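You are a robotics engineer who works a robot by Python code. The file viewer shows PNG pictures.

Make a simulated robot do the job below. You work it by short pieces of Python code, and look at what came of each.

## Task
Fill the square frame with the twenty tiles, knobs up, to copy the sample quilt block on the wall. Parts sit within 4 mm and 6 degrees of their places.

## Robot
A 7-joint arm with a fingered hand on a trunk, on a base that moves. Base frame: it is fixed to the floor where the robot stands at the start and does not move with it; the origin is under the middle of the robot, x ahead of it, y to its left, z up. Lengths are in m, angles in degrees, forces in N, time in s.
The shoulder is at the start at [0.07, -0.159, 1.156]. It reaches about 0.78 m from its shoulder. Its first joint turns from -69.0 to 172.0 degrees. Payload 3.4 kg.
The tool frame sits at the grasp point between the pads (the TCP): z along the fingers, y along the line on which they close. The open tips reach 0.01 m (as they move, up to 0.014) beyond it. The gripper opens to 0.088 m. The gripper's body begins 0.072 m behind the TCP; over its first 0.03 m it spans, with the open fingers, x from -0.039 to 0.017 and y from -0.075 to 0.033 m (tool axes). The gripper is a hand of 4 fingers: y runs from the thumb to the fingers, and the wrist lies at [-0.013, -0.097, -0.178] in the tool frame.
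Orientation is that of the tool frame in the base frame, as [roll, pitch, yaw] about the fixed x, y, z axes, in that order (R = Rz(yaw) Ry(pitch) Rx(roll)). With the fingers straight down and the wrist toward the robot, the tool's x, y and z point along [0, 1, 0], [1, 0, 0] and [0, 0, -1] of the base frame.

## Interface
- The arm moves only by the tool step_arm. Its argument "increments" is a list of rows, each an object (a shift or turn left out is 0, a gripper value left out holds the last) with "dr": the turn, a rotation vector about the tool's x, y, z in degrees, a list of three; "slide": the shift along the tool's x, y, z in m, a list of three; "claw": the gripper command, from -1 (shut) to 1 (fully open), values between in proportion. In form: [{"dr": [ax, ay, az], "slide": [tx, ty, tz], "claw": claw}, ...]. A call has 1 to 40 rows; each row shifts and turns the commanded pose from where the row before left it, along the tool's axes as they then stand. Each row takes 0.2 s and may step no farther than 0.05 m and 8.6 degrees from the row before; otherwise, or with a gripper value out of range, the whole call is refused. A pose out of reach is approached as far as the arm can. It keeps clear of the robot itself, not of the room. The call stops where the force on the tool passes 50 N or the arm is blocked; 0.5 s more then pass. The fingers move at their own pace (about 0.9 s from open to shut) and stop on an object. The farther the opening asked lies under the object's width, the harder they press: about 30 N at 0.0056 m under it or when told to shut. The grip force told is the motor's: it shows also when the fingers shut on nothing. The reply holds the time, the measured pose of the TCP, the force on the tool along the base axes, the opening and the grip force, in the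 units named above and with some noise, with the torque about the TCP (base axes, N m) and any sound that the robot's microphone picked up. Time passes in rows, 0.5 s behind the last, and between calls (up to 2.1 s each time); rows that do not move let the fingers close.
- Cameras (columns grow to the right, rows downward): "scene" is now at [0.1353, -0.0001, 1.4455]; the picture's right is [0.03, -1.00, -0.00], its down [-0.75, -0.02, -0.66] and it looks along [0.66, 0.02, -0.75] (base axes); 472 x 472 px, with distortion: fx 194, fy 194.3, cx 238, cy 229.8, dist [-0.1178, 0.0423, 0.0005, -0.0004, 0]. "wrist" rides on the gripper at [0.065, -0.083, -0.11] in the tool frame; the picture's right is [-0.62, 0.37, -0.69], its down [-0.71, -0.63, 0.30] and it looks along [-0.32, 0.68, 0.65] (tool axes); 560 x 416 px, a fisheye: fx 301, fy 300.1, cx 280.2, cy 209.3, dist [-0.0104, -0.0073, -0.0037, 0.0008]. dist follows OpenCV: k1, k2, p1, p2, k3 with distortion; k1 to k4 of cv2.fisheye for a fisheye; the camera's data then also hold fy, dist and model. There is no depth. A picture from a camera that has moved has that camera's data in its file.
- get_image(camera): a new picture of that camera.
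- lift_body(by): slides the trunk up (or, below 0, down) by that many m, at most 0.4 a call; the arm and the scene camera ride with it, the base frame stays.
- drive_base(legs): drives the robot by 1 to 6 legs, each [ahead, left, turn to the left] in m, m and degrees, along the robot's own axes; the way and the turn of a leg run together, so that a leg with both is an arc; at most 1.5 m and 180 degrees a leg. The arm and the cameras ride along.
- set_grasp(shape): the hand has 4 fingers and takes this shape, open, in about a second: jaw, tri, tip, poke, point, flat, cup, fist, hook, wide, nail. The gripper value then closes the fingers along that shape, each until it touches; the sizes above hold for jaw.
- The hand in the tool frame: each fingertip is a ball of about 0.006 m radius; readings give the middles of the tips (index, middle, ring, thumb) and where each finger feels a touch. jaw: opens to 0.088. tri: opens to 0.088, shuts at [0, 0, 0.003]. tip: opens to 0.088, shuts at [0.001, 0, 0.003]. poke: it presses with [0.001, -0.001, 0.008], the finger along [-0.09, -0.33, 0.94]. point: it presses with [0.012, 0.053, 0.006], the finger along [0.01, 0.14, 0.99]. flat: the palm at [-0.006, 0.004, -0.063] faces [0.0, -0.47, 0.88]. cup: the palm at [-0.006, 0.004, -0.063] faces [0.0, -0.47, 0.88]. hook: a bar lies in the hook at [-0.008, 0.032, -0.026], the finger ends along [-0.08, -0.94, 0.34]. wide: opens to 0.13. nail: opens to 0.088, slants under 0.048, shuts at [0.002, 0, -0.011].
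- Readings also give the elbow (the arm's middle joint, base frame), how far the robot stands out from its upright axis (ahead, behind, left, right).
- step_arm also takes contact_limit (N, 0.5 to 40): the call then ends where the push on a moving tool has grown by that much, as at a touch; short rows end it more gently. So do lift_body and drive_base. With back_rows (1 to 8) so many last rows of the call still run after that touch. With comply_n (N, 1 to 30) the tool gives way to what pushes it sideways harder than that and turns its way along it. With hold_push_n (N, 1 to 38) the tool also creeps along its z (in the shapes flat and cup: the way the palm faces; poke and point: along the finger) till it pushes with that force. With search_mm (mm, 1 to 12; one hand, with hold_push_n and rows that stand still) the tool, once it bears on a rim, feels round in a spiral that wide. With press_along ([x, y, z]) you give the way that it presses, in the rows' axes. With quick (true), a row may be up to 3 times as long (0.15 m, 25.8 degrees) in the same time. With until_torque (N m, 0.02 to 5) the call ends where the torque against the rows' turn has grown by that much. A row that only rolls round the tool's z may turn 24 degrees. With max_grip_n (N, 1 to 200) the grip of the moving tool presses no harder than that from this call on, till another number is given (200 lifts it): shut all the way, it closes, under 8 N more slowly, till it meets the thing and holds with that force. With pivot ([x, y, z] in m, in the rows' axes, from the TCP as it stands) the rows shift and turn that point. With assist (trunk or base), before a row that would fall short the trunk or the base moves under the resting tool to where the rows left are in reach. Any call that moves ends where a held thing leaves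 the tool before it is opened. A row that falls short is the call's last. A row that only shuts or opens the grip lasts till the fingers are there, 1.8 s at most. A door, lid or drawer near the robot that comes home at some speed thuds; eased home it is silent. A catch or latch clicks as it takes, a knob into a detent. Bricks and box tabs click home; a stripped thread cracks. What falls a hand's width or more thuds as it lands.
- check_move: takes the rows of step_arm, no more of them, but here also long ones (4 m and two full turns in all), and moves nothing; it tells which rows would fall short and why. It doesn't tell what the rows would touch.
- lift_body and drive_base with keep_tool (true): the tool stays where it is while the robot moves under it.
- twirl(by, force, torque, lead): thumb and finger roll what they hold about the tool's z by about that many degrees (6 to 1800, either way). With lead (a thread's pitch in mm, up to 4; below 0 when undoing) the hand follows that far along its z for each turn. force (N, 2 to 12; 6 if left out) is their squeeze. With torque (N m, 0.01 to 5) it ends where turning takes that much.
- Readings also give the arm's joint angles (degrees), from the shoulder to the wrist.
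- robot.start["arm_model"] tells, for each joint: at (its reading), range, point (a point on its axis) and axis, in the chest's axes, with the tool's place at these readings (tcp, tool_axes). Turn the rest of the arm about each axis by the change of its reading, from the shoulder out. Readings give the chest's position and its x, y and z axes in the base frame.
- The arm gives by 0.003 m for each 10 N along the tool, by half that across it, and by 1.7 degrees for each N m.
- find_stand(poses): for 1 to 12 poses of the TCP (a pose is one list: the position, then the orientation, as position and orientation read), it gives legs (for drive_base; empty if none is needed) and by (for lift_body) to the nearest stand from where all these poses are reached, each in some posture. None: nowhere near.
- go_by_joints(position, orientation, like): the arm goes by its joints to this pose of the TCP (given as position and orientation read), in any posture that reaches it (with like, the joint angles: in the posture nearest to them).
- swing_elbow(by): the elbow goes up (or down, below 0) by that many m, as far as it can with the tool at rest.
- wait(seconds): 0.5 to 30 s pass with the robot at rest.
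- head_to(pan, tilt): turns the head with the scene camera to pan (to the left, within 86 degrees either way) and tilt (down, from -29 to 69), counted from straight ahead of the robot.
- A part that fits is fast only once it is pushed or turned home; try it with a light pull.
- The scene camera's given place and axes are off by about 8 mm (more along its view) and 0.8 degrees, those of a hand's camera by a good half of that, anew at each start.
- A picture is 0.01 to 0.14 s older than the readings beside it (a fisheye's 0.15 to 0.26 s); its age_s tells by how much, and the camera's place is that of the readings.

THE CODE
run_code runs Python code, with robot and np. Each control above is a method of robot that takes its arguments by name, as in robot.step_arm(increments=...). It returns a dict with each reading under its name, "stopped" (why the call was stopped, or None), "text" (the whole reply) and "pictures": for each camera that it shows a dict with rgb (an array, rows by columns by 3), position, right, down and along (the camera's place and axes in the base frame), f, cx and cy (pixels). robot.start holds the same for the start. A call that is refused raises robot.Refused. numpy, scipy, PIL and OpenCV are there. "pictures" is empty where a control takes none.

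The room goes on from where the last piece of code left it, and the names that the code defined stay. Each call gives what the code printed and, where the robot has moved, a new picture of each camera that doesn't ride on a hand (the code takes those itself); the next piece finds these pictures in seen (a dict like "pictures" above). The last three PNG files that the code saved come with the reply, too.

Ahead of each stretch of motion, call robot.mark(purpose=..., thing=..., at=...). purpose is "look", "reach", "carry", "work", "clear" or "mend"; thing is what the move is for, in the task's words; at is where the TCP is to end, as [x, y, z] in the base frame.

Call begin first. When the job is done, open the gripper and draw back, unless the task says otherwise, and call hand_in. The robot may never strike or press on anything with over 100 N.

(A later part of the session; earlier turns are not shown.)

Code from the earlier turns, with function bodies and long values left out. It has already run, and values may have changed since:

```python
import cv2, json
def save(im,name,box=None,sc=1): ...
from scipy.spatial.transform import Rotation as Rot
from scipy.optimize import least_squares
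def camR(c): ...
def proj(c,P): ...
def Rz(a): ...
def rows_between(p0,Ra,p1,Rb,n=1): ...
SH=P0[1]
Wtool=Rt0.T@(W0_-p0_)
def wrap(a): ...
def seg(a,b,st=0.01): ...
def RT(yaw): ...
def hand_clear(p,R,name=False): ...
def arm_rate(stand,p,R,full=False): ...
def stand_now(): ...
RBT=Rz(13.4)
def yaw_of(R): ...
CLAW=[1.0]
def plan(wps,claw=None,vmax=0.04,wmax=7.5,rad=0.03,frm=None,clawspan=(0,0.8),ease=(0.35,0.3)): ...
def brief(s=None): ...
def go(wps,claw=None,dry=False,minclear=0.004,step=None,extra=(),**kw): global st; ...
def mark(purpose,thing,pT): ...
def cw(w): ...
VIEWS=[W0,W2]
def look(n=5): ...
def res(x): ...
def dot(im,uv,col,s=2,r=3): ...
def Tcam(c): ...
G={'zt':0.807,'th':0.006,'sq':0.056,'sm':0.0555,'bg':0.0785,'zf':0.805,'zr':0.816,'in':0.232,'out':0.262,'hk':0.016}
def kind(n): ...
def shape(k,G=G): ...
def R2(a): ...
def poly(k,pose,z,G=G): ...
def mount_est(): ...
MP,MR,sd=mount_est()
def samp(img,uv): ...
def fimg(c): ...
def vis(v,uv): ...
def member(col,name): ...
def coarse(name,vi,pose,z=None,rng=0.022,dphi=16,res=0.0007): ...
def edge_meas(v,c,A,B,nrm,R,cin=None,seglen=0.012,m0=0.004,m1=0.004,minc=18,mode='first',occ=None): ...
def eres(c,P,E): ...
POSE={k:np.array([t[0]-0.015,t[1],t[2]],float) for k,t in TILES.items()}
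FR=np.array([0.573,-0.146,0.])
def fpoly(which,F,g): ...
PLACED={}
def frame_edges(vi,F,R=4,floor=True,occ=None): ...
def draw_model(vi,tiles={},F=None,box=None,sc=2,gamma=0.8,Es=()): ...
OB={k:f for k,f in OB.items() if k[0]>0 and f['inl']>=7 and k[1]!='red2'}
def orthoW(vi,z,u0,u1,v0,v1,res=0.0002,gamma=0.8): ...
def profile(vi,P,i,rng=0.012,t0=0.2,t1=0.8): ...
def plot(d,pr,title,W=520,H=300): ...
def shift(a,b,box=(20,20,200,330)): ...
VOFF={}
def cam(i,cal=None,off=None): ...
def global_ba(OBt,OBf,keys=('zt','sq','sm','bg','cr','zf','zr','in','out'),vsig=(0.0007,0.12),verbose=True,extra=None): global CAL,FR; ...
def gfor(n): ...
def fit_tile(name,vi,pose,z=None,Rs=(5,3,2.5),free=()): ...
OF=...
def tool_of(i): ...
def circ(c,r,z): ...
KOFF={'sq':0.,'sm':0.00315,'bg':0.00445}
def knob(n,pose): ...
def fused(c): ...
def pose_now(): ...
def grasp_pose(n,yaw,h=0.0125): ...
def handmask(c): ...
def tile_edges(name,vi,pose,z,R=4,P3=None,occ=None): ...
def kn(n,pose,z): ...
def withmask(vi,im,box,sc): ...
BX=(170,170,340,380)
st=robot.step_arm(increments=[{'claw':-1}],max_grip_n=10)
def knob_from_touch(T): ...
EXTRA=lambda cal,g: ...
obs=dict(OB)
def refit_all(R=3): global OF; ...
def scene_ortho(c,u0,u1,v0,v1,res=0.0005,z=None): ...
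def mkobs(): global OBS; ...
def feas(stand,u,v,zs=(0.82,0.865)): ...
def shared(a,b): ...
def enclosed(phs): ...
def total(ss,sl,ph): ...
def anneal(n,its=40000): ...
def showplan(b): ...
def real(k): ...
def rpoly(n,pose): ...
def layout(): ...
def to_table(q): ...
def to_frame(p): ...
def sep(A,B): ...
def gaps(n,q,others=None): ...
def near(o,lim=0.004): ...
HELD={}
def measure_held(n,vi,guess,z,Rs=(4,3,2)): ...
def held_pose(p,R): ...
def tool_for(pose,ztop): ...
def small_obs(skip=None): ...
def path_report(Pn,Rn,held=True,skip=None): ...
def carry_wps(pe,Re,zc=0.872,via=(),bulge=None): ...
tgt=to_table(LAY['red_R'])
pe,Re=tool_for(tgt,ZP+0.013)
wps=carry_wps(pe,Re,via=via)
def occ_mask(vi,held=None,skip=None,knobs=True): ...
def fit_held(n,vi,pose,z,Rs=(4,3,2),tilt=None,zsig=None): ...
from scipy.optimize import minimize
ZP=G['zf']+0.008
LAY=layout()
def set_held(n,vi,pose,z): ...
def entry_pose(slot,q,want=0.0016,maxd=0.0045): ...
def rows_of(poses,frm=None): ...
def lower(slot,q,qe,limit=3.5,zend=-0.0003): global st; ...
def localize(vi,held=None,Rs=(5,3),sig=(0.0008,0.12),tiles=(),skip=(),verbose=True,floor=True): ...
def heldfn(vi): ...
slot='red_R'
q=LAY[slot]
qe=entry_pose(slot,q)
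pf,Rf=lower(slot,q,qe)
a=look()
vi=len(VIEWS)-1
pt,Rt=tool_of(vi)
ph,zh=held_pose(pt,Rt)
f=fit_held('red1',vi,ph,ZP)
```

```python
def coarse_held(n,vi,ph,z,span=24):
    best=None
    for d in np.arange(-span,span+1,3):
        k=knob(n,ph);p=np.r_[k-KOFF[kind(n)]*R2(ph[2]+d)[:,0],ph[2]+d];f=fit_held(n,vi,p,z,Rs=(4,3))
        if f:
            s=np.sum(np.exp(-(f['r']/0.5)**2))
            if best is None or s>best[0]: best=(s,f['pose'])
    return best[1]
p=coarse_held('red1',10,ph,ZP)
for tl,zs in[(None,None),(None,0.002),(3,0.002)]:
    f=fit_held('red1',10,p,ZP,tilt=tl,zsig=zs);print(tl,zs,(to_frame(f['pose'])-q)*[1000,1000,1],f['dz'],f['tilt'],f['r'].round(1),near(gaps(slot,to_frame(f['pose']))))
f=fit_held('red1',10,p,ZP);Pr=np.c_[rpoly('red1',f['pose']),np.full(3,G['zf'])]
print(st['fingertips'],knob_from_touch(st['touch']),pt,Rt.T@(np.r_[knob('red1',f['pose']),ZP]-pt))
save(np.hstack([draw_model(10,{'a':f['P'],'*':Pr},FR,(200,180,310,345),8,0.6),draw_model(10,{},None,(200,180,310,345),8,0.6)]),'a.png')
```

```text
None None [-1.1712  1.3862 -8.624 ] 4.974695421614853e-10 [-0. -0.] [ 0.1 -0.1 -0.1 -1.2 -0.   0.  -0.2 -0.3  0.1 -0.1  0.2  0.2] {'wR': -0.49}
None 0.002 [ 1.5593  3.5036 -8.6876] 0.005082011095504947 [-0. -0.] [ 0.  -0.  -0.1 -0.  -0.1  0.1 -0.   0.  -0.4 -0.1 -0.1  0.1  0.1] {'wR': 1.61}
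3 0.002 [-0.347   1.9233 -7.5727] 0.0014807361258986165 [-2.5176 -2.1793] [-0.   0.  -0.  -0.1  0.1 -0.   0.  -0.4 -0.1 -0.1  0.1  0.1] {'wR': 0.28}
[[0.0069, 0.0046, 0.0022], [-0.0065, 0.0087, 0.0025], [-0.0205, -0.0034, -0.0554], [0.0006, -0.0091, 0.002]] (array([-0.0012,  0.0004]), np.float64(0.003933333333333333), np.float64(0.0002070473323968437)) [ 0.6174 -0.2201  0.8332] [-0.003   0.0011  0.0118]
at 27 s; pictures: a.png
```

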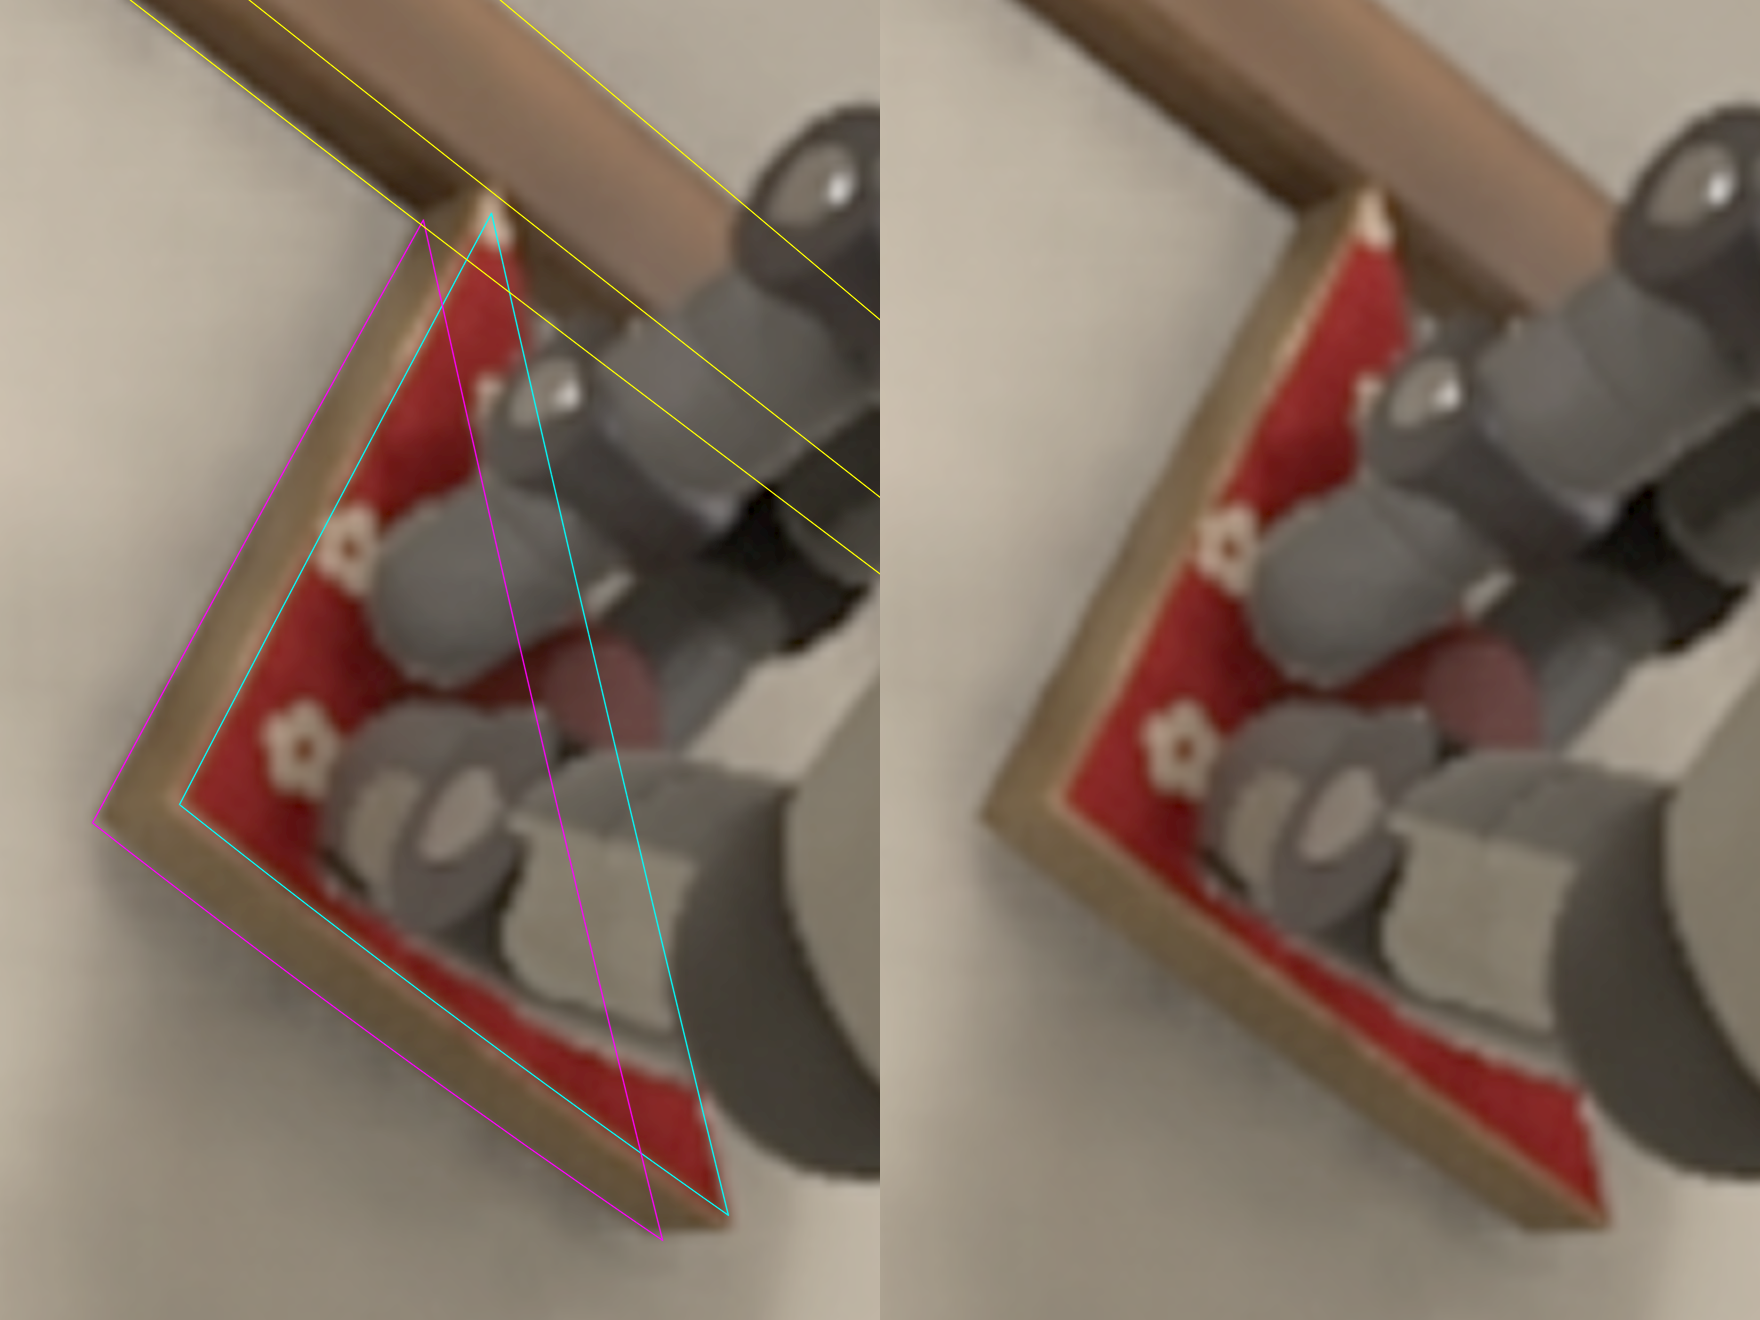

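```python
f=fit_held('red1',10,p,ZP,zsig=0.0003);set_held('red1',10,f['pose'],ZP+0.0007);print(f['dz'])
f=fit_held('red1',10,p,ZP+0.0007);set_held('red1',10,f['pose'],ZP+0.0007)
cur=f['pose'];T=to_table(q);print(cur,T)
mark('mend','red tile',tool_for(T,ZP)[0])
seq=[cur+(T-cur)*np.array([a,a,b]) for a,b in((0.05,0.3),(0.4,0.7),(0.8,0.92),(1,1))]
poses=[tool_for(s_,ZP+0.0007) for s_ in seq]
st=robot.step_arm(increments=rows_of(poses)+[{}]*3,contact_limit=4);brief();print(st['fingertips']);pf,Rf=poses[-1]
a=look();vi=len(VIEWS)-1
OF[vi],_=localize(vi,heldfn(vi));pt,Rt=tool_of(vi);print('tool err',(pt-pf)*1000,yaw_of(Rt)-yaw_of(Rf))
ph,zh=held_pose(pt,Rt);p=coarse_held('red1',vi,ph,ZP,9)
for tl,zs in[(None,None),(None,0.002),(3,0.002)]:
    f=fit_held('red1',vi,p,ZP,tilt=tl,zsig=zs);print(tl,zs,(to_frame(f['pose'])-q)*[1000,1000,1],f['dz'],f['tilt'],f['r'].round(1),near(gaps(slot,to_frame(f['pose']))))
f=fit_held('red1',vi,p,ZP);Pr=np.c_[rpoly('red1',f['pose']),np.full(3,G['zf'])]
save(np.hstack([draw_model(vi,{'a':f['P'],'*':Pr},FR,(200,180,310,345),8,0.6),draw_model(vi,{},None,(200,180,310,345),8,0.6)]),'a.png')
```

```text
4.5587685997634067e-05
[ 0.612  -0.222  36.1456] [ 0.6127 -0.2237 44.7561]
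t 28.9 p [ 0.616  -0.2201  0.8335] yaw -94.90 z [-0.008  0.004 -1.   ] F [0.4, 0.4, 0.8] w 0.0051 g 10.1 q [123.1, 1.5, -21.5, 117.8, 95.2, 19.4, -14.5]  
    {'mean force': [0.28, 0.02, 0.44], 'touch': [[0.0029, 0.0031, 0.0037], [-0.0046, 0.0061, 0.0041], None, [-0.0004, -0.0066, 0.0028]], "joints allow a turn about the tool's z of": [210.0, 0.0]}
[[0.0069, 0.0046, 0.0022], [-0.0067, 0.0086, 0.0025], [-0.0205, -0.0034, -0.0554], [0.0006, -0.0091, 0.002]]
view 11 off [ 0.2 -0.1  0.2] [-0.03  0.01 -0.14] nF {'floor': 20, 'itop': 0, 'otop': 21} nT 0 mad 0.13
tool err [-1.0246  0.5273 -0.1538] 0.18122176103986476
None None [-0.9059  0.3091  3.3028] 6.230537440865453e-10 [ 0. -0.] [ 0.1 -0.1 -0.1 -0.9 -0.  -0.2 -0.  -0.2 -0.1  0.1  0.1  0.3] {'wR': 1.93}
None 0.002 [0.5319 1.8165 3.4208] 0.0030549532259438387 [ 0. -0.] [ 0.2 -0.2 -0.1 -0.1  0.  -0.2 -0.  -0.2 -0.   0.   0.1  0.3] {'wR': 3.48}
3 0.002 [-0.2376  0.8864  4.2602] 0.0013101079905249468 [-1.0556 -2.7675] [ 0.  -0.   0.  -0.1  0.1  0.1 -0.2 -0.2 -0.  -0.1  0.   0.2] {'wR': 2.86}
at 29 s; pictures: scene, a.png
```

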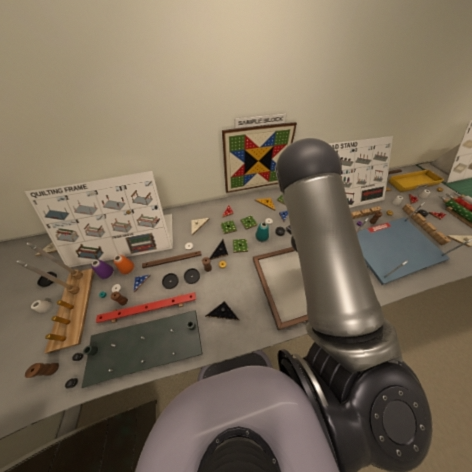

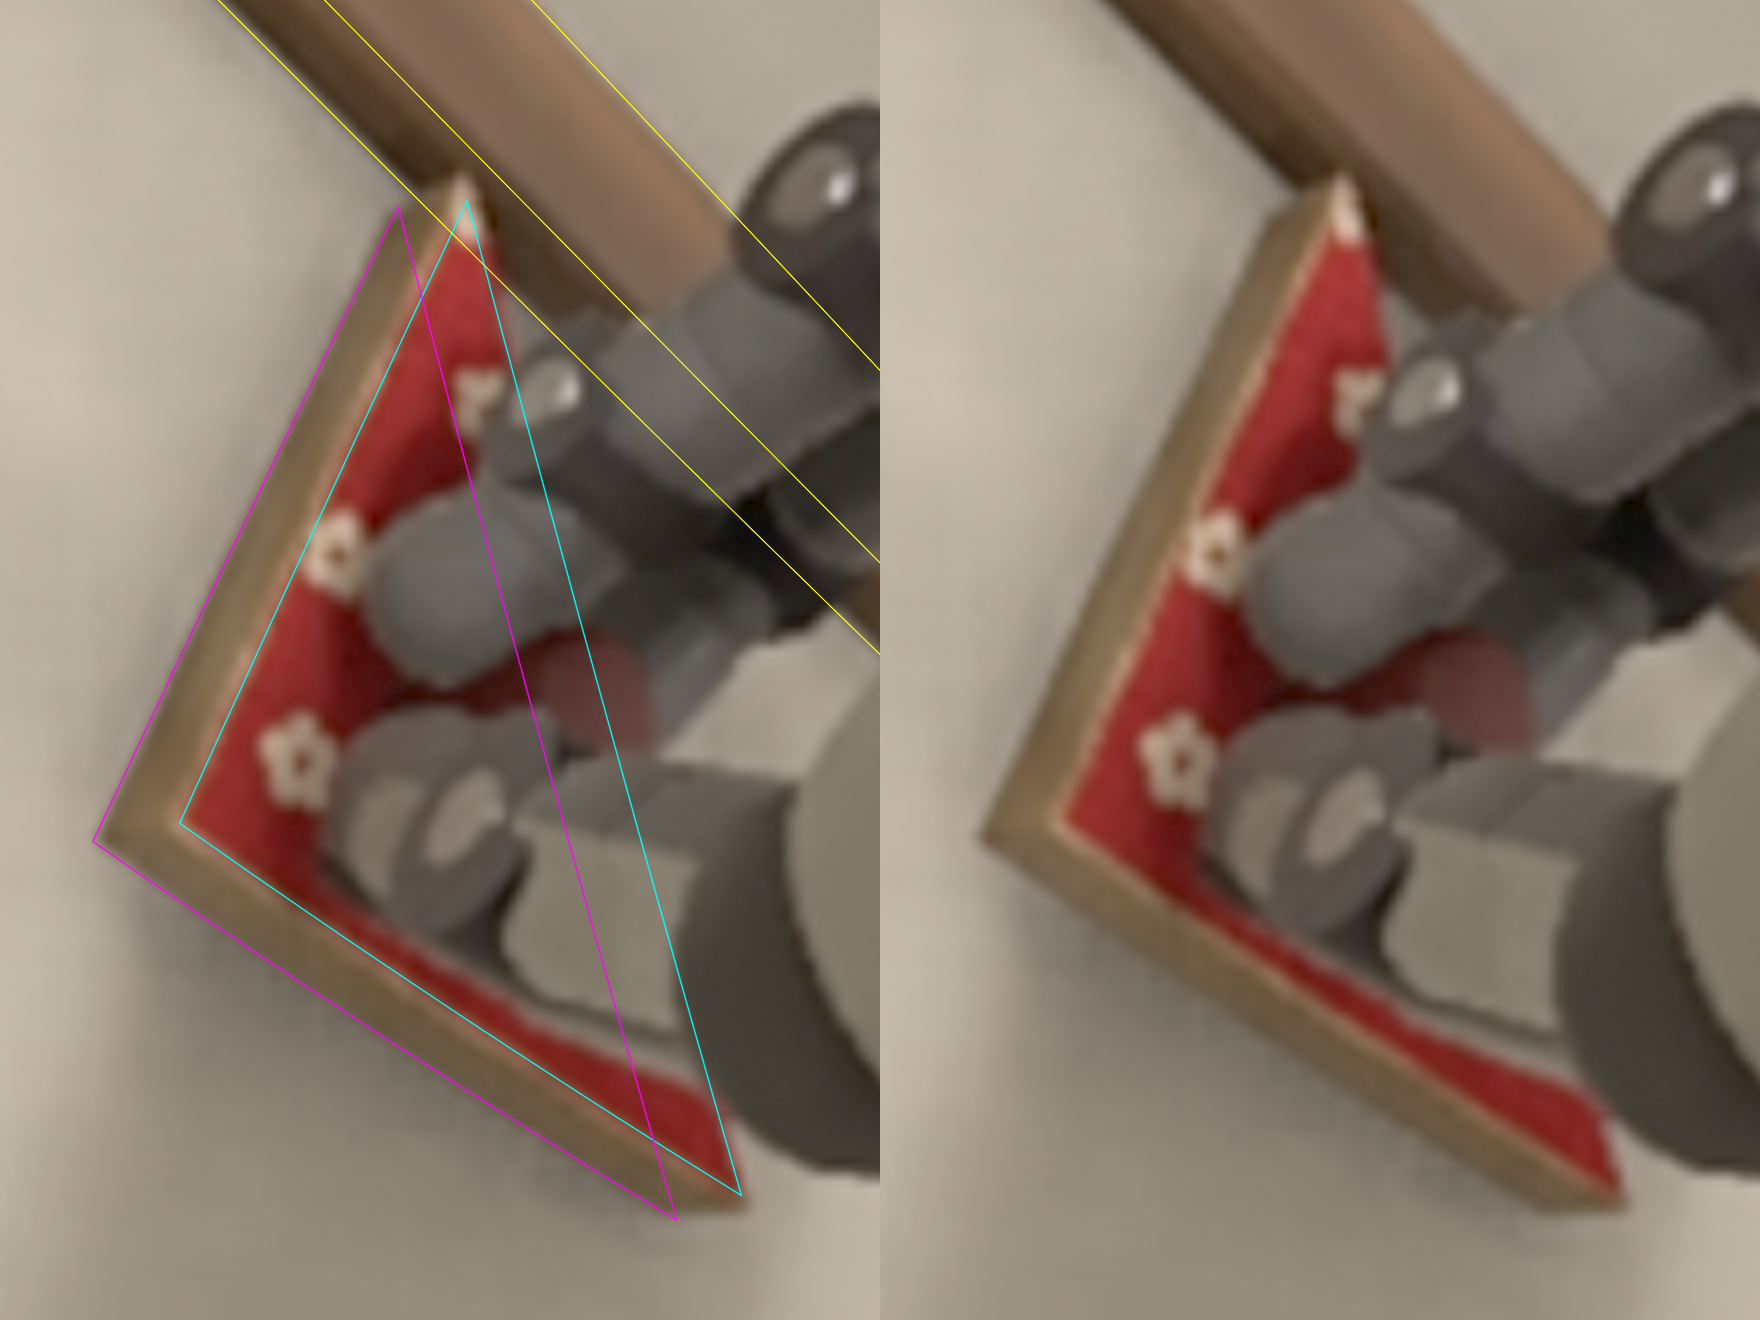

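```python
st=robot.wait(seconds=1.0);brief();print(st['fingertips'])
a=look();vi=len(VIEWS)-1
OF[vi],_=localize(vi,heldfn(vi));pt,Rt=tool_of(vi);print('tool err',(pt-pf)*1000,yaw_of(Rt)-yaw_of(Rf))
for tl,zs in[(None,None),(3,0.002)]:
    f=fit_held('red1',vi,p,ZP,tilt=tl,zsig=zs);print(tl,zs,(to_frame(f['pose'])-q)*[1000,1000,1],f['dz'],f['tilt'],f['r'].round(1),near(gaps(slot,to_frame(f['pose']))))
print(shift(VIEWS[vi-1]['rgb'],a['rgb'],(20,20,200,330)),shift(VIEWS[vi-1]['rgb'],a['rgb'],(222,215,262,300)))
d=np.abs(VIEWS[vi-1]['rgb'].astype(int)-a['rgb']).sum(-1);save(np.clip(d*6,0,255).astype(np.uint8),'a.png',None,2)
print(VIEWS[vi-1]['position'],a['position'],VIEWS[vi-1]['along'],a['along'])
```

```text
t 29.9 p [ 0.6163 -0.2201  0.8336] yaw -94.80 z [-0.007  0.004 -1.   ] F [0.8, -0.1, 0.1] w 0.0051 g 9.7 q [123.1, 1.5, -21.5, 117.8, 95.3, 19.5, -14.5]  
    {'mean force': [0.03, 0.2, 0.09], 'touch': [[0.0027, 0.0037, 0.0028], [-0.0039, 0.0051, 0.0043], None, [-0.0001, -0.0059, 0.0024]]}
[[0.0069, 0.0046, 0.0022], [-0.0067, 0.0086, 0.0025], [-0.0205, -0.0034, -0.0554], [0.0006, -0.0091, 0.002]]
view 12 off [0.7 0.1 0.3] [-0.02  0.02 -0.11] nF {'floor': 20, 'itop': 0, 'otop': 22} nT 0 mad 0.14
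tool err [-0.2031  0.6862  0.0854] 0.17594564637518317
None None [-0.2849  0.4522  4.1183] 5.893809465290475e-10 [ 0. -0.] [ 0.1 -0.1 -0.1 -1.  -0.1  0.  -0.3 -0.  -0.3  0.2  0.1  0.1] {'wR': 2.38}
3 0.002 [0.138  0.8253 4.7116] 0.0008421856792273672 [-0.6974 -1.6679] [-0.   0.  -0.  -0.   0.   0.2 -0.2 -0.  -0.1  0.1 -0.   0.1] {'wR': 2.97}
[1.11   1.1008] [-0.1031  0.2047]
[0.7029 0.0196 0.9434] [0.7032 0.0196 0.9436] [-0.2213 -0.7224 -0.6551] [-0.2212 -0.7221 -0.6554]
at 30 s; pictures: scene, a.png
```

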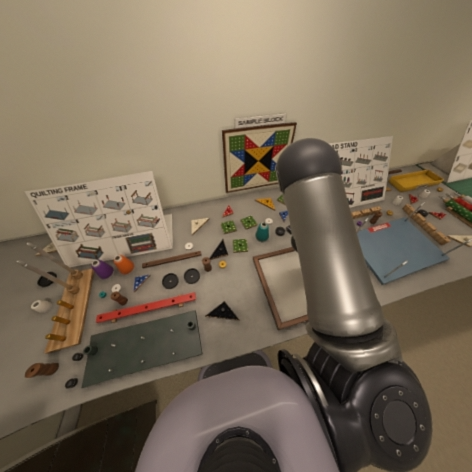

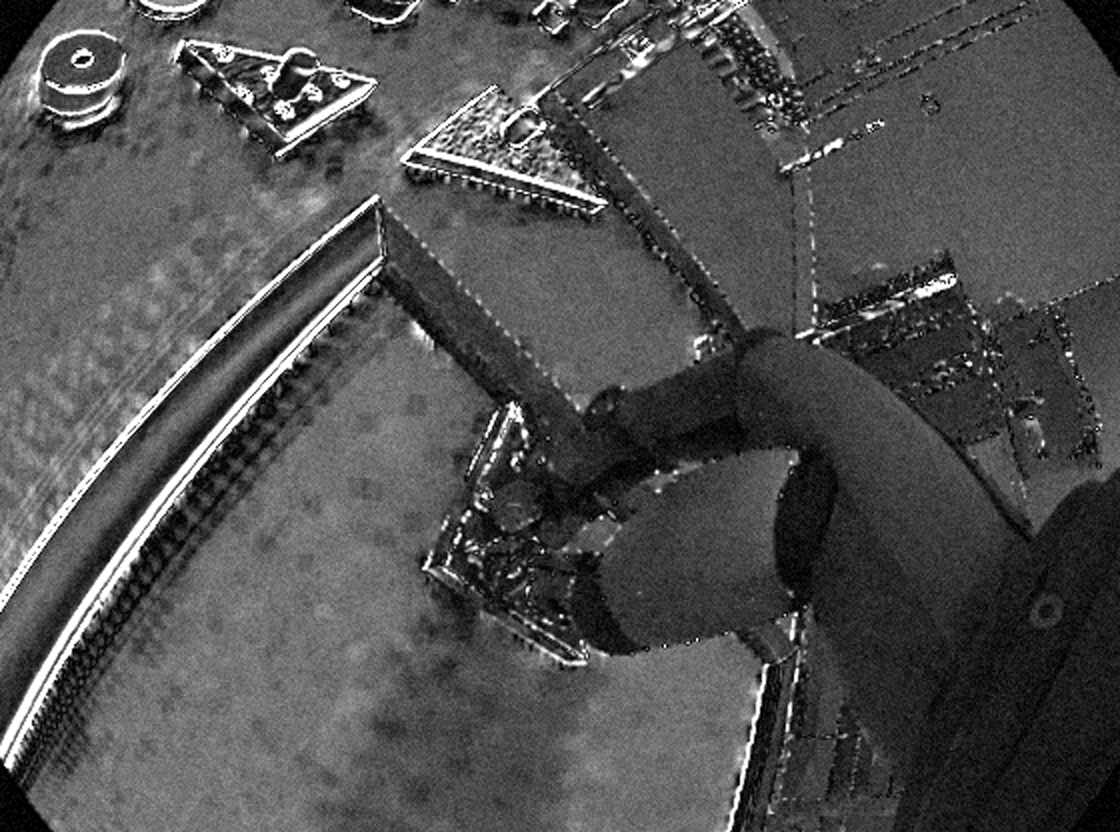

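```python
def inspect(n,slot,q,span=9,show=True,z=None):
    a=look();vi=len(VIEWS)-1
    OF[vi],_=localize(vi,heldfn(vi));pt,Rt=tool_of(vi)
    ph,zh=held_pose(pt,Rt);z=ZP if z is None else z;p=coarse_held(n,vi,ph,z,span);f=fit_held(n,vi,p,z)
    print('tool err',((pt-pf)*1000).round(1),'%.2f'%(yaw_of(Rt)-yaw_of(Rf)),'height %.1f'%((zh-ZP)*1000),'turn in hand %.1f'%wrap(f['pose'][2]-ph[2]),'ERR',(wrap(to_frame(f['pose'])-q)*[1000,1000,1]).round(2),f['inl'],'/',f['n'],near(gaps(slot,to_frame(f['pose']))))
    if show:
        Pr=np.c_[rpoly(n,f['pose']),np.full(len(f['P']),z-0.008)]
        save(np.hstack([draw_model(vi,{'a':f['P'],'*':Pr},FR,(170,150,340,380),5,0.6),draw_model(vi,{},None,(170,150,340,380),5,0.6)]),'a.png')
    return f
zz=held_pose(*tool_of(vi))[1];f=fit_held('red1',vi,p,ZP+0.001);set_held('red1',vi,f['pose'],ZP+0.001);cur=f['pose'];print(to_frame(cur)-q)
T=to_table(q+[0,0.0004,0.4])
poses=[tool_for(cur+(T-cur)*a,ZP+b) for a,b in((0.5,0.001),(1,0.0006),(1,-0.0005))];pf,Rf=poses[-1]
mark('carry','red tile',pf)
st=robot.step_arm(increments=rows_of(poses)+[{}]*5);brief();print(st['fingertips'])
f=inspect('red1',slot,q)
```

```text
[0.0002 0.0009 4.1022]
t 31.5 p [ 0.6156 -0.2198  0.8328] yaw -98.50 z [-0.003  0.004 -1.   ] F [0.6, -0.4, 1.8] w 0.0052 g 10.4 q [123.6, 3.9, -19.9, 116.5, 100.5, 22.7, -17.7]  
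    {'mean force': [0.63, 0.07, 1.76], 'touch': [[0.0028, 0.0027, 0.0037], [-0.0056, 0.006, 0.0048], None, [-0.001, -0.0052, 0.0015]], "joints allow a turn about the tool's z of": [210.0, 0.0]}
[[0.0067, 0.0054, 0.0021], [-0.0092, 0.0083, 0.0034], [-0.0205, -0.0034, -0.0554], [0.0003, -0.0097, 0.0016]]
view 13 off [-0.4 -0.3 -0.2] [-0.02  0.03  0.  ] nF {'floor': 10, 'itop': 10, 'otop': 20} nT 0 mad 0.10
tool err [0.3 0.3 0.7] -0.02 height 0.1 turn in hand 0.1 ERR [-0.97  0.03  0.51] 11 / 12 {'wR': 0.69}
at 32 s; pictures: scene, a.png
```

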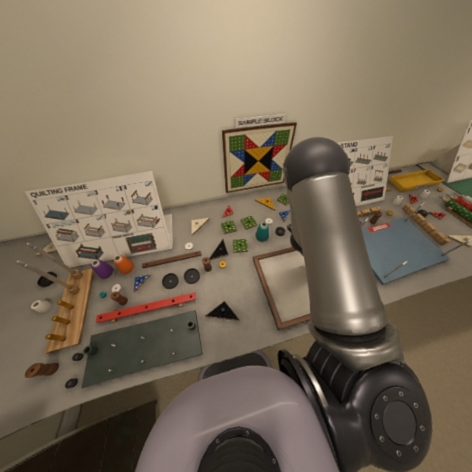

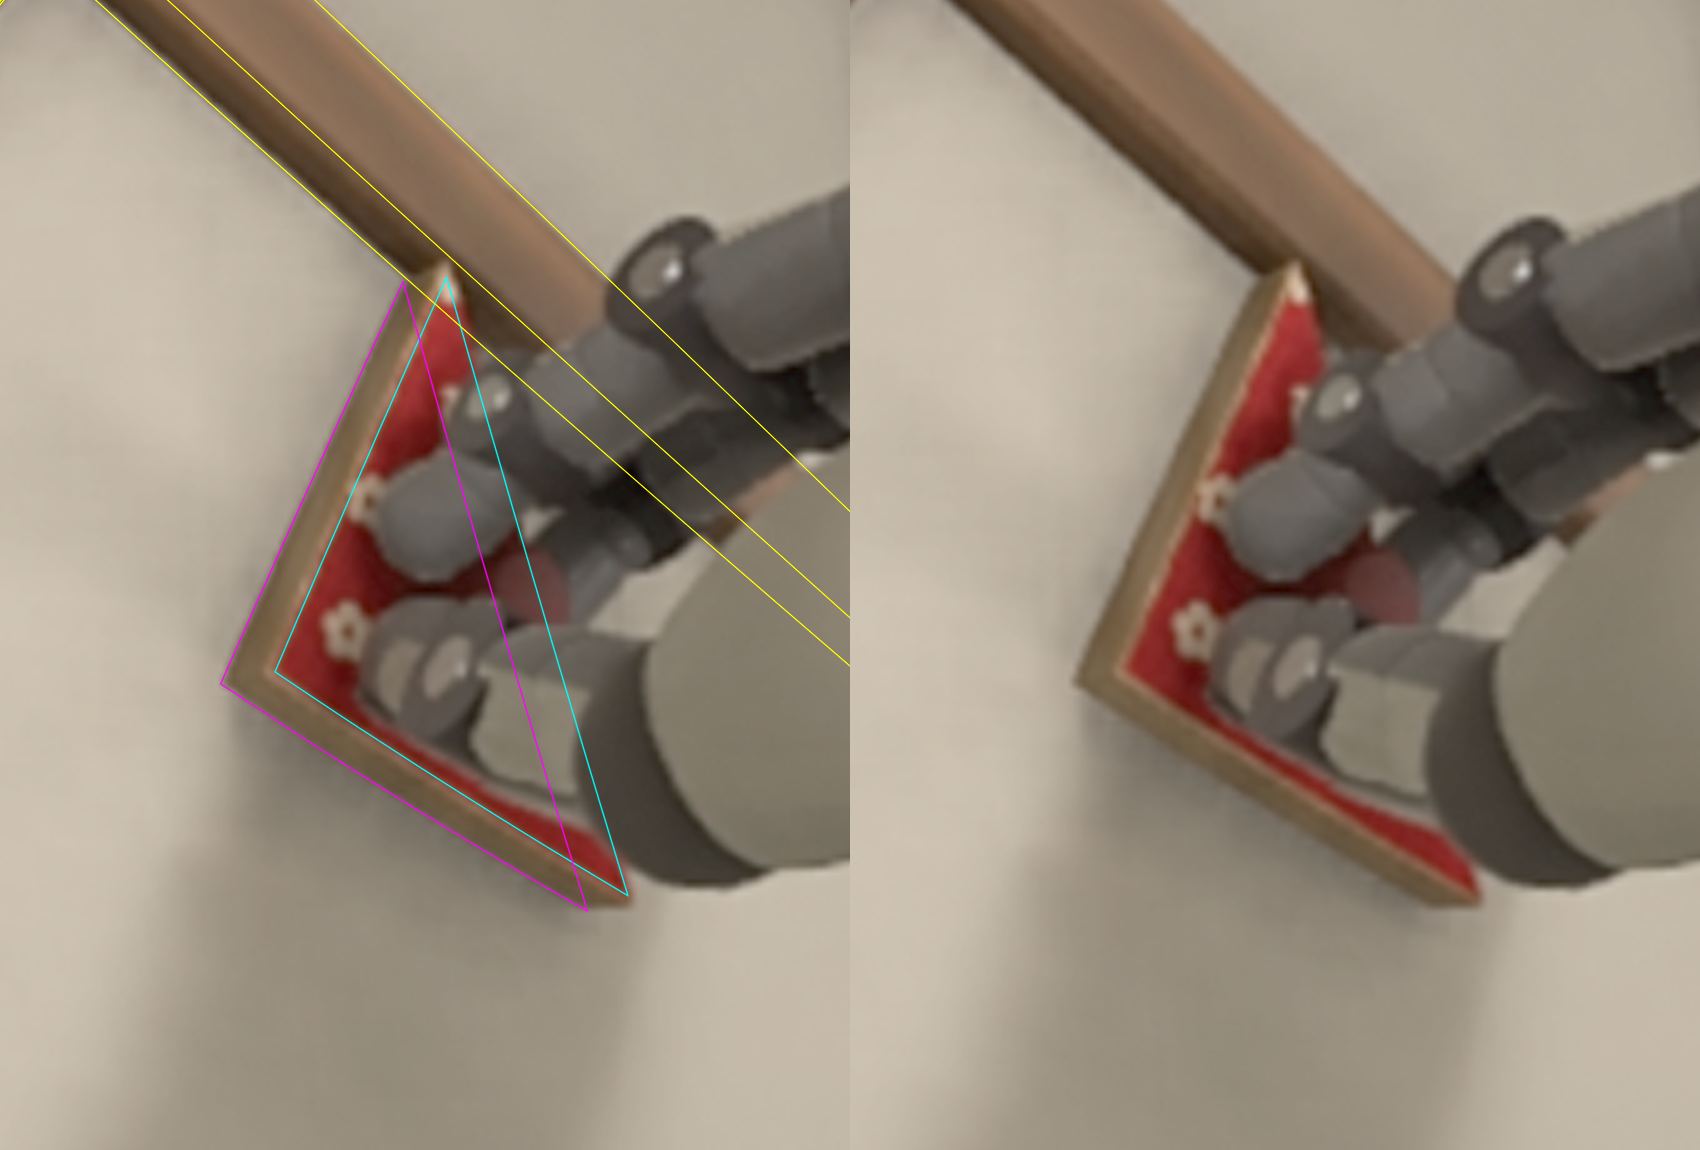

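```python
set_held('red1',len(VIEWS)-1,f['pose'],ZP);cur=f['pose'];T=to_table(q+[0,0.0001,0.3])
poses=[tool_for(cur,ZP+0.0005),tool_for(T,ZP+0.0005)];pf,Rf=poses[-1]
st=robot.step_arm(increments=rows_of(poses)+[{},{}]);brief()
mark('clear','red tile',pf+[0,0,0.04])
st=robot.step_arm(increments=[{'claw':cw(0.024)}]);CLAW[0]=cw(0.024);brief();print(st['fingertips'])
f=inspect('red1',slot,q)
```

```text
t 32.4 p [ 0.6158 -0.2198  0.8327] yaw -98.50 z [-0.003  0.004 -1.   ] F [-0.7, -0.7, 2.9] w 0.0052 g 10.1 q [123.6, 4.0, -19.8, 116.3, 100.7, 22.8, -18.0]  
    {'mean force': [0.02, -0.25, 2.23], 'touch': [[0.0023, 0.0032, 0.0033], [-0.0062, 0.006, 0.0048], None, [-0.0009, -0.0055, 0.003]], "joints allow a turn about the tool's z of": [210.0, 0.0]}
t 34.1 p [ 0.6162 -0.2196  0.833 ] yaw -98.50 z [-0.001  0.002 -1.   ] F [-0.2, 0.5, 3.7] w 0.0259 g 0.1 q [123.6, 4.0, -19.8, 116.3, 100.7, 22.9, -17.9]  
    {'mean force': [-0.18, -0.13, 2.32], 'touch': [[0.0092, 0.018, 0.0109], [-0.0042, 0.0213, 0.0103], None, None], "joints allow a turn about the tool's z of": [210.0, 0.0]}
[[0.007, 0.0194, 0.0025], [-0.0069, 0.0214, 0.0036], [-0.0214, -0.006, -0.0476], [-0.0001, -0.0194, 0.0026]]
view 14 off [-0.4 -0.  -0.2] [0.01 0.02 0.02] nF {'floor': 9, 'itop': 10, 'otop': 19} nT 0 mad 0.11
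tool err [-0.3  0.5 -0.4] 0.20 height 0.1 turn in hand 0.2 ERR [-0.79 -1.16  0.7 ] 10 / 10 {'wR': -0.44}
at 34 s; pictures: scene, a.png
```

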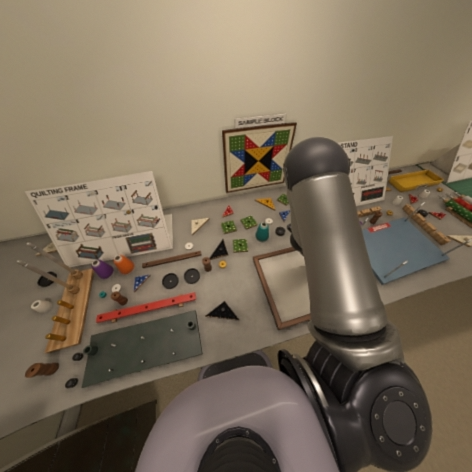

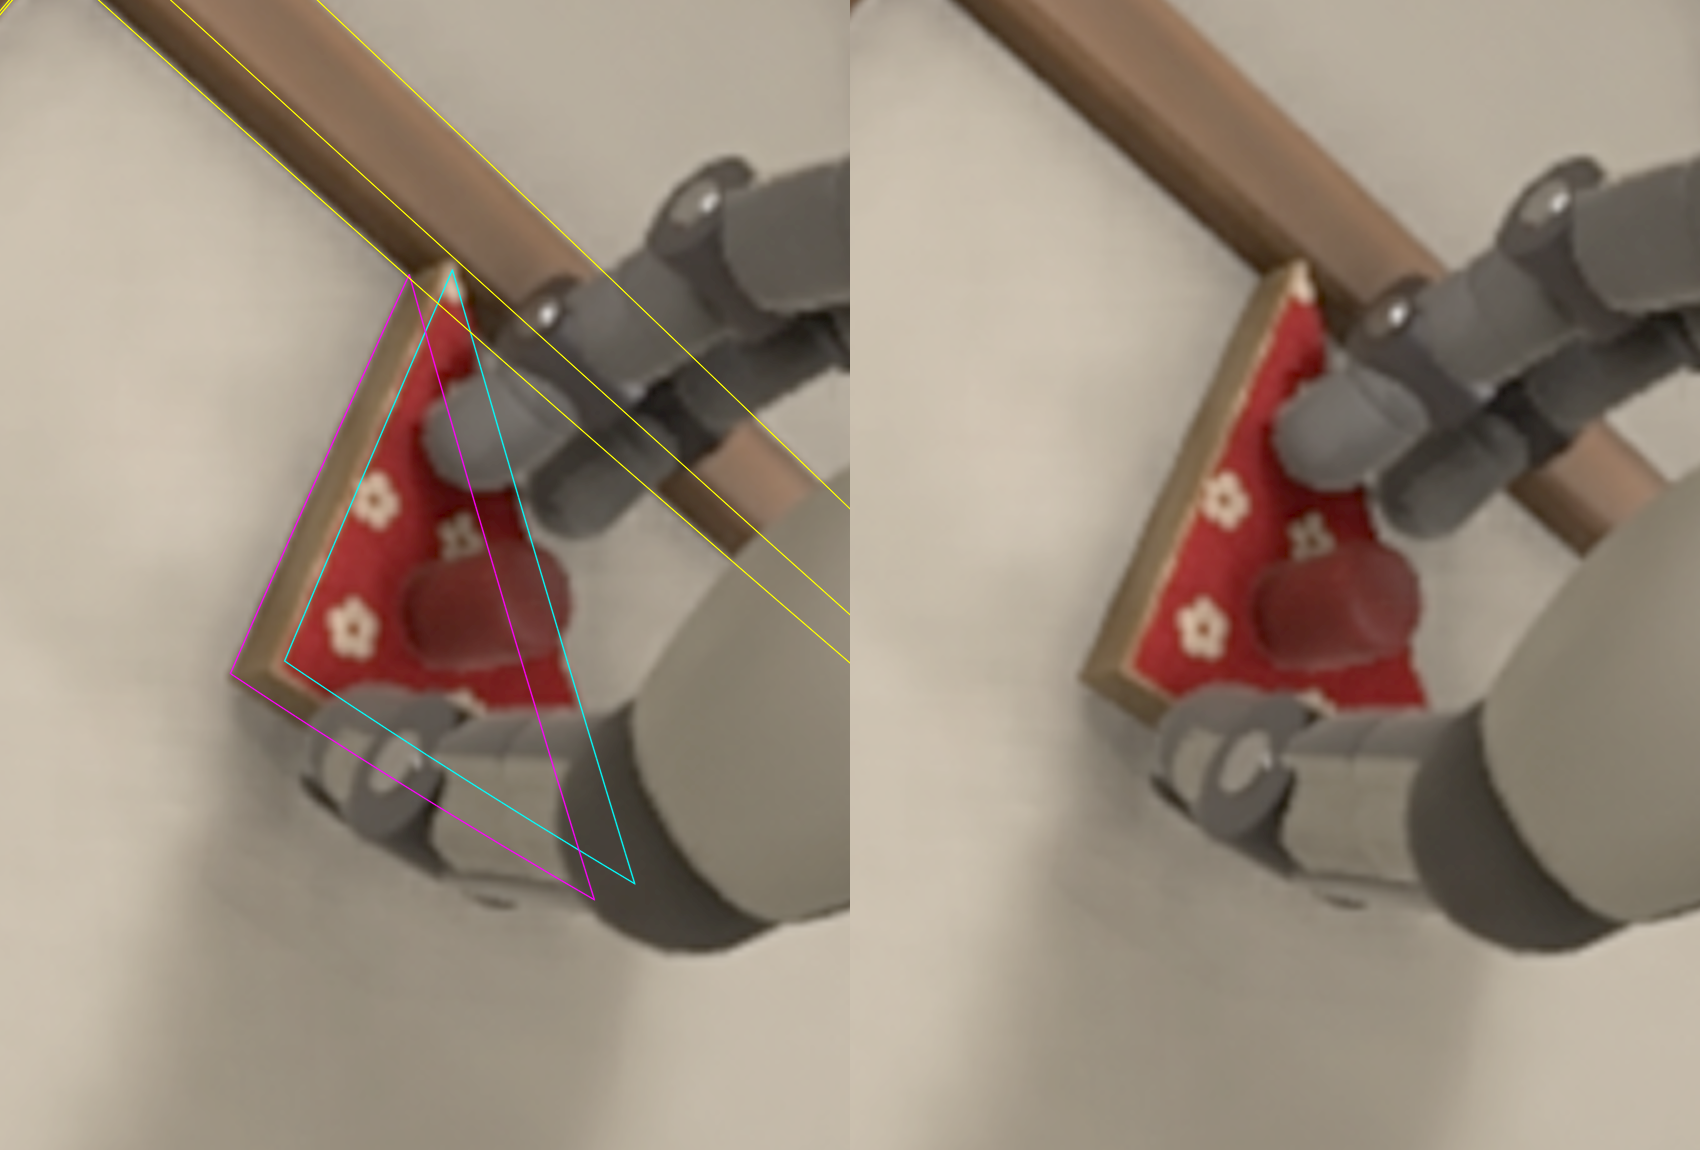

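```python
PLACED['red_R']=to_frame(f['pose']);OB[14,'red_R@0']={'pose':f['pose'],'E':f['E']};POSE['red_R@0']=f['pose']
G['dth']=0.0083
HG=0.0128;KT=np.array([-0.0023,0.0,0]);WOPEN=0.024
def grasp_pose(n,yaw,dz=0):
    R=RT(yaw);return np.r_[knob(n,POSE[n]),G['zt']+HG+dz]-R@KT,R
def slot_target(n,slot,yaw):
    """tile heading in the frame (squares: nearest quarter turn) and the hand's yaw there"""
    q=LAY[slot].copy();d=float(wrap(q[2]+FR[2]-POSE[n][2]))
    if kind(n)=='sq': d=(d+45)%90-45
    return d
def seq_check(wps):
    p,R=pose_now();rows=[]
    for q_,Q in wps:
        ang=abs(wrap(yaw_of(Q)-yaw_of(R)));rows+=rows_between(p,R,q_,Q,1 if ang<170 else 2);p,R=np.array(q_),Q
    return robot.check_move(increments=rows).get('would fall short')
def bend(a,b,rmin=0.285):
    """a mid waypoint that keeps the wrist off the shoulder, or None"""
    s=stand_now();sh=np.array([s[0],s[1],s[3]])+Rz(s[2])@SH;(pa,Ra),(pb,Rb)=a,b;ya,yb=yaw_of(Ra),yaw_of(Ra)+wrap(yaw_of(Rb)-yaw_of(Ra));worst=(9,)
    for t in np.linspace(0.2,0.8,13):
        p=pa+(pb-pa)*t;y=ya+(yb-ya)*t;W=p+RT(y)@Wtool;d=np.linalg.norm(W-sh)
        if d<worst[0]: worst=(d,p,y,W)
    if worst[0]>=rmin: return []
    d,p,y,W=worst;h=(W-sh)[:2];need=np.sqrt((rmin+0.008)**2-(W-sh)[2]**2)-np.linalg.norm(h)
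    return [(p+np.r_[h/np.linalg.norm(h)*need,0],RT(y))]
def hop(a,b,za,zb,via=None):
    A=(np.r_[a[0][:2],max(za,a[0][2]+0.002)],a[1]);B=(np.r_[b[0][:2],max(zb,b[0][2]+0.002)],b[1])
    if via is None: mid=bend(A,B)
    else:
        pts=[A[0]]+[np.array(v[:3],float) for v in via]+[B[0]];s=np.r_[0,np.cumsum(np.linalg.norm(np.diff(pts,axis=0),axis=1))];ya=yaw_of(A[1]);dy=wrap(yaw_of(B[1])-ya)
        mid=[(pts[i+1],RT(v[3] if len(v)>3 else ya+dy*s[i+1]/s[-1])) for i,v in enumerate(via)]
    return [A]+mid+[B,b]
def survey(n,slot,yaws,d=None):
    d=slot_target(n,slot,0) if d is None else d;T=to_table(LAY[slot]);T[2]=POSE[n][2]+d;kp=knob(n,T);print(n,slot,'turn %.0f'%d)
    for y in yaws:
        g=grasp_pose(n,y);h=grasp_pose(n,y,0.028);e=(np.r_[kp,ZP+HG],RT(y+d))
        w=hop(pose_now(),h,0.862,0.862)+[g]+hop(g,e,0.872,0.872)
        er=seq_check(w);a,b=arm_rate(stand_now(),*g,True),arm_rate(stand_now(),*e,True)
        print('  ',y,hand_clear(*g,True)[:2],a and (round(a[1]),round(a[2],3),round(a[5],3)),b and (round(b[1]),round(b[3],3),round(b[5],3)),er and er[:110])
for n,s,ys in[('green1','green_TR',(-90,-60,-30,0)),('green3','green_TR',(-70,-40,-10,20)),('cream1','cream_R',(0,20)),('cream2','cream_L',(-70,-55,-40,-25))]: survey(n,s,ys)
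```

```text
green1 green_TR turn 11
   -90 (np.float64(0.022), np.str_('teal')) (27, np.float64(0.096), np.float64(0.485)) (31, np.float64(0.191), np.float64(0.365)) None
   -60 (np.float64(0.018), np.str_('teal')) (29, np.float64(0.093), np.float64(0.438)) (26, np.float64(0.187), np.float64(0.343)) None
   -30 (np.float64(0.029), np.str_('teal')) (38, np.float64(0.113), np.float64(0.402)) (28, np.float64(0.199), np.float64(0.35)) None
   0 (np.float64(0.047), np.str_('teal')) (38, np.float64(0.122), np.float64(0.391)) (36, np.float64(0.216), np.float64(0.384)) None
green3 green_TR turn -19
   -70 (np.float64(0.047), np.str_('teal')) (32, np.float64(0.112), np.float64(0.541)) (35, np.float64(0.202), np.float64(0.377)) None
   -40 (np.float64(0.033), np.str_('teal')) (26, np.float64(0.085), np.float64(0.503)) (27, np.float64(0.187), np.float64(0.347)) None
   -10 (np.float64(0.016), np.str_('teal')) (23, np.float64(0.067), np.float64(0.49)) (26, np.float64(0.195), np.float64(0.344)) None
   20 (np.float64(0.015), np.str_('teal')) (24, np.float64(0.065), np.float64(0.506)) (33, np.float64(0.211), np.float64(0.371)) None
cream1 cream_R turn 50
   0 (np.float64(0.035), np.str_('boardL')) (15, np.float64(0.105), np.float64(0.559)) (34, np.float64(0.232), np.float64(0.399)) None
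   20 (np.float64(0.059), np.str_('wall')) (19, np.float64(0.127), np.float64(0.559)) (36, np.float64(0.235), np.float64(0.425)) None
cream2 cream_L turn -49
   -70 (np.float64(0.011), np.str_('rodsR')) (41, np.float64(0.13), np.float64(0.463)) (22, np.float64(0.183), np.float64(0.326)) None
   -55 (np.float64(0.013), np.str_('rodsR')) (38, np.float64(0.124), np.float64(0.457)) (17, np.float64(0.161), np.float64(0.305)) None
   -40 (np.float64(0.023), np.str_('rodsR')) (37, np.float64(0.115), np.float64(0.459)) (11, np.float64(0.137), np.float64(0.283)) None
   -25 (np.float64(0.031), np.str_('low')) (32, np.float64(0.104), np.float64(0.468)) (7, np.float64(0.117), np.float64(0.261)) None
at 34 s; pictures: scene
```

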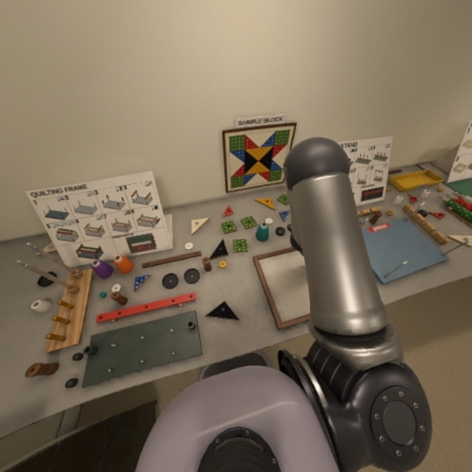

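```python
STILL=[{},{}]
def prior_off(vi):
    c=VIEWS[vi];p,R=fused(c);R1=RBT.T@camR(c)@MR.T;p1=RBT.T@c['position']-R1@MP;dR=R@R1.T
    return np.r_[(p+R@MP)-(p1+R1@MP),Rot.from_matrix(dR).as_rotvec()]
def approach(n,yaw,via=None,za=0.862,zb=0.862,dry=False,dz=0.028,pre=()):
    h=grasp_pose(n,yaw,dz);w=list(pre)+hop(pre[-1] if pre else pose_now(),h,za,zb,via)[1 if pre else 0:]
    rows,Pn,Rn=plan(w,wmax=8.3);rep=path_report(Pn,Rn,False,n)
    if dry or min(rep[0][2:])<8: print(rep);go(w,dry=True,wmax=8.3);assert dry,'too near';return
    mark('reach',n[:-1]+' tile',grasp_pose(n,yaw)[0]);go(w,claw=cw(WOPEN) if abs(CLAW[0]-cw(WOPEN))>0.02 else None,wmax=8.3,extra=STILL)
    return sight(n)
def sight(n,rng=0.018):
    look();vi=len(VIEWS)-1;VOFF[vi]=prior_off(vi)
    p,sc=coarse(n,vi,POSE[n],rng=rng);f=fit_tile(n,vi,p,Rs=(4,3,2.5))
    print('seen',n,f['pose'],'moved',((f['pose']-POSE[n])*[1000,1000,1]).round(1),'score %.2f'%sc,f['inl'],'/',f['n'],f['sides'])
    save(draw_model(vi,{'a':poly(kind(n),f['pose'],G['zt'],gfor(n)),**kn(n,f['pose'],G['zt'])},None,None,2,0.7),'a.png')
    f['ok']=f['inl']>=0.7*f['n'] and f['inl']>=10 and f['sides']>=2;POSE[n]=f['pose'];return f
approach('green1',-5,dry=True)
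approach('green1',-5,via=[(0.69,-0.05,0.868)],dry=True)
```

```text
([15, 10, 16, 20, 37, 36, 32, 32, 32, 32, 31, 29, 34, 49, 63, 64], np.float64(9.3))
rows 15 clear (np.float64(0.002), np.str_('teal'), 10) short None
([15, 10, 16, 20, 37, 45, 39, 36, 36, 37, 37, 36, 38, 49, 62, 63], np.float64(9.2))
rows 15 clear (np.float64(0.017), np.str_('teal'), 11) short None
at 34 s; pictures: scene
```

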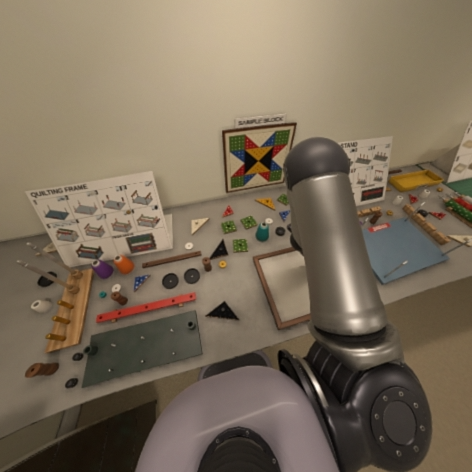

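```python
_plan=plan
def plan(wps,claw=None,**kw):
    kw.setdefault('ease',(0.22,0.15));return _plan(wps,claw,**kw)
f=approach('green1',0,via=[(0.68,-0.035,0.868)],za=0.868)
```

```text
t 37.8 p [0.7778 0.0126 0.849 ] yaw -0.20 z [-0.007  0.002 -1.   ] F [0.1, 0.9, -1.0] w 0.0241 g 0.1 q [125.6, 3.4, 3.9, 108.0, 11.2, 19.5, -13.8]  
    {'mean force': [0.22, 0.38, -0.16], "joints allow a turn about the tool's z of": [20.0, -190.0]}
seen green1 [  0.7767   0.0102 -11.0908] moved [ 0.6 -1.9 -0.1] score 0.78 18 / 30 2
at 38 s; pictures: scene, a.png
```

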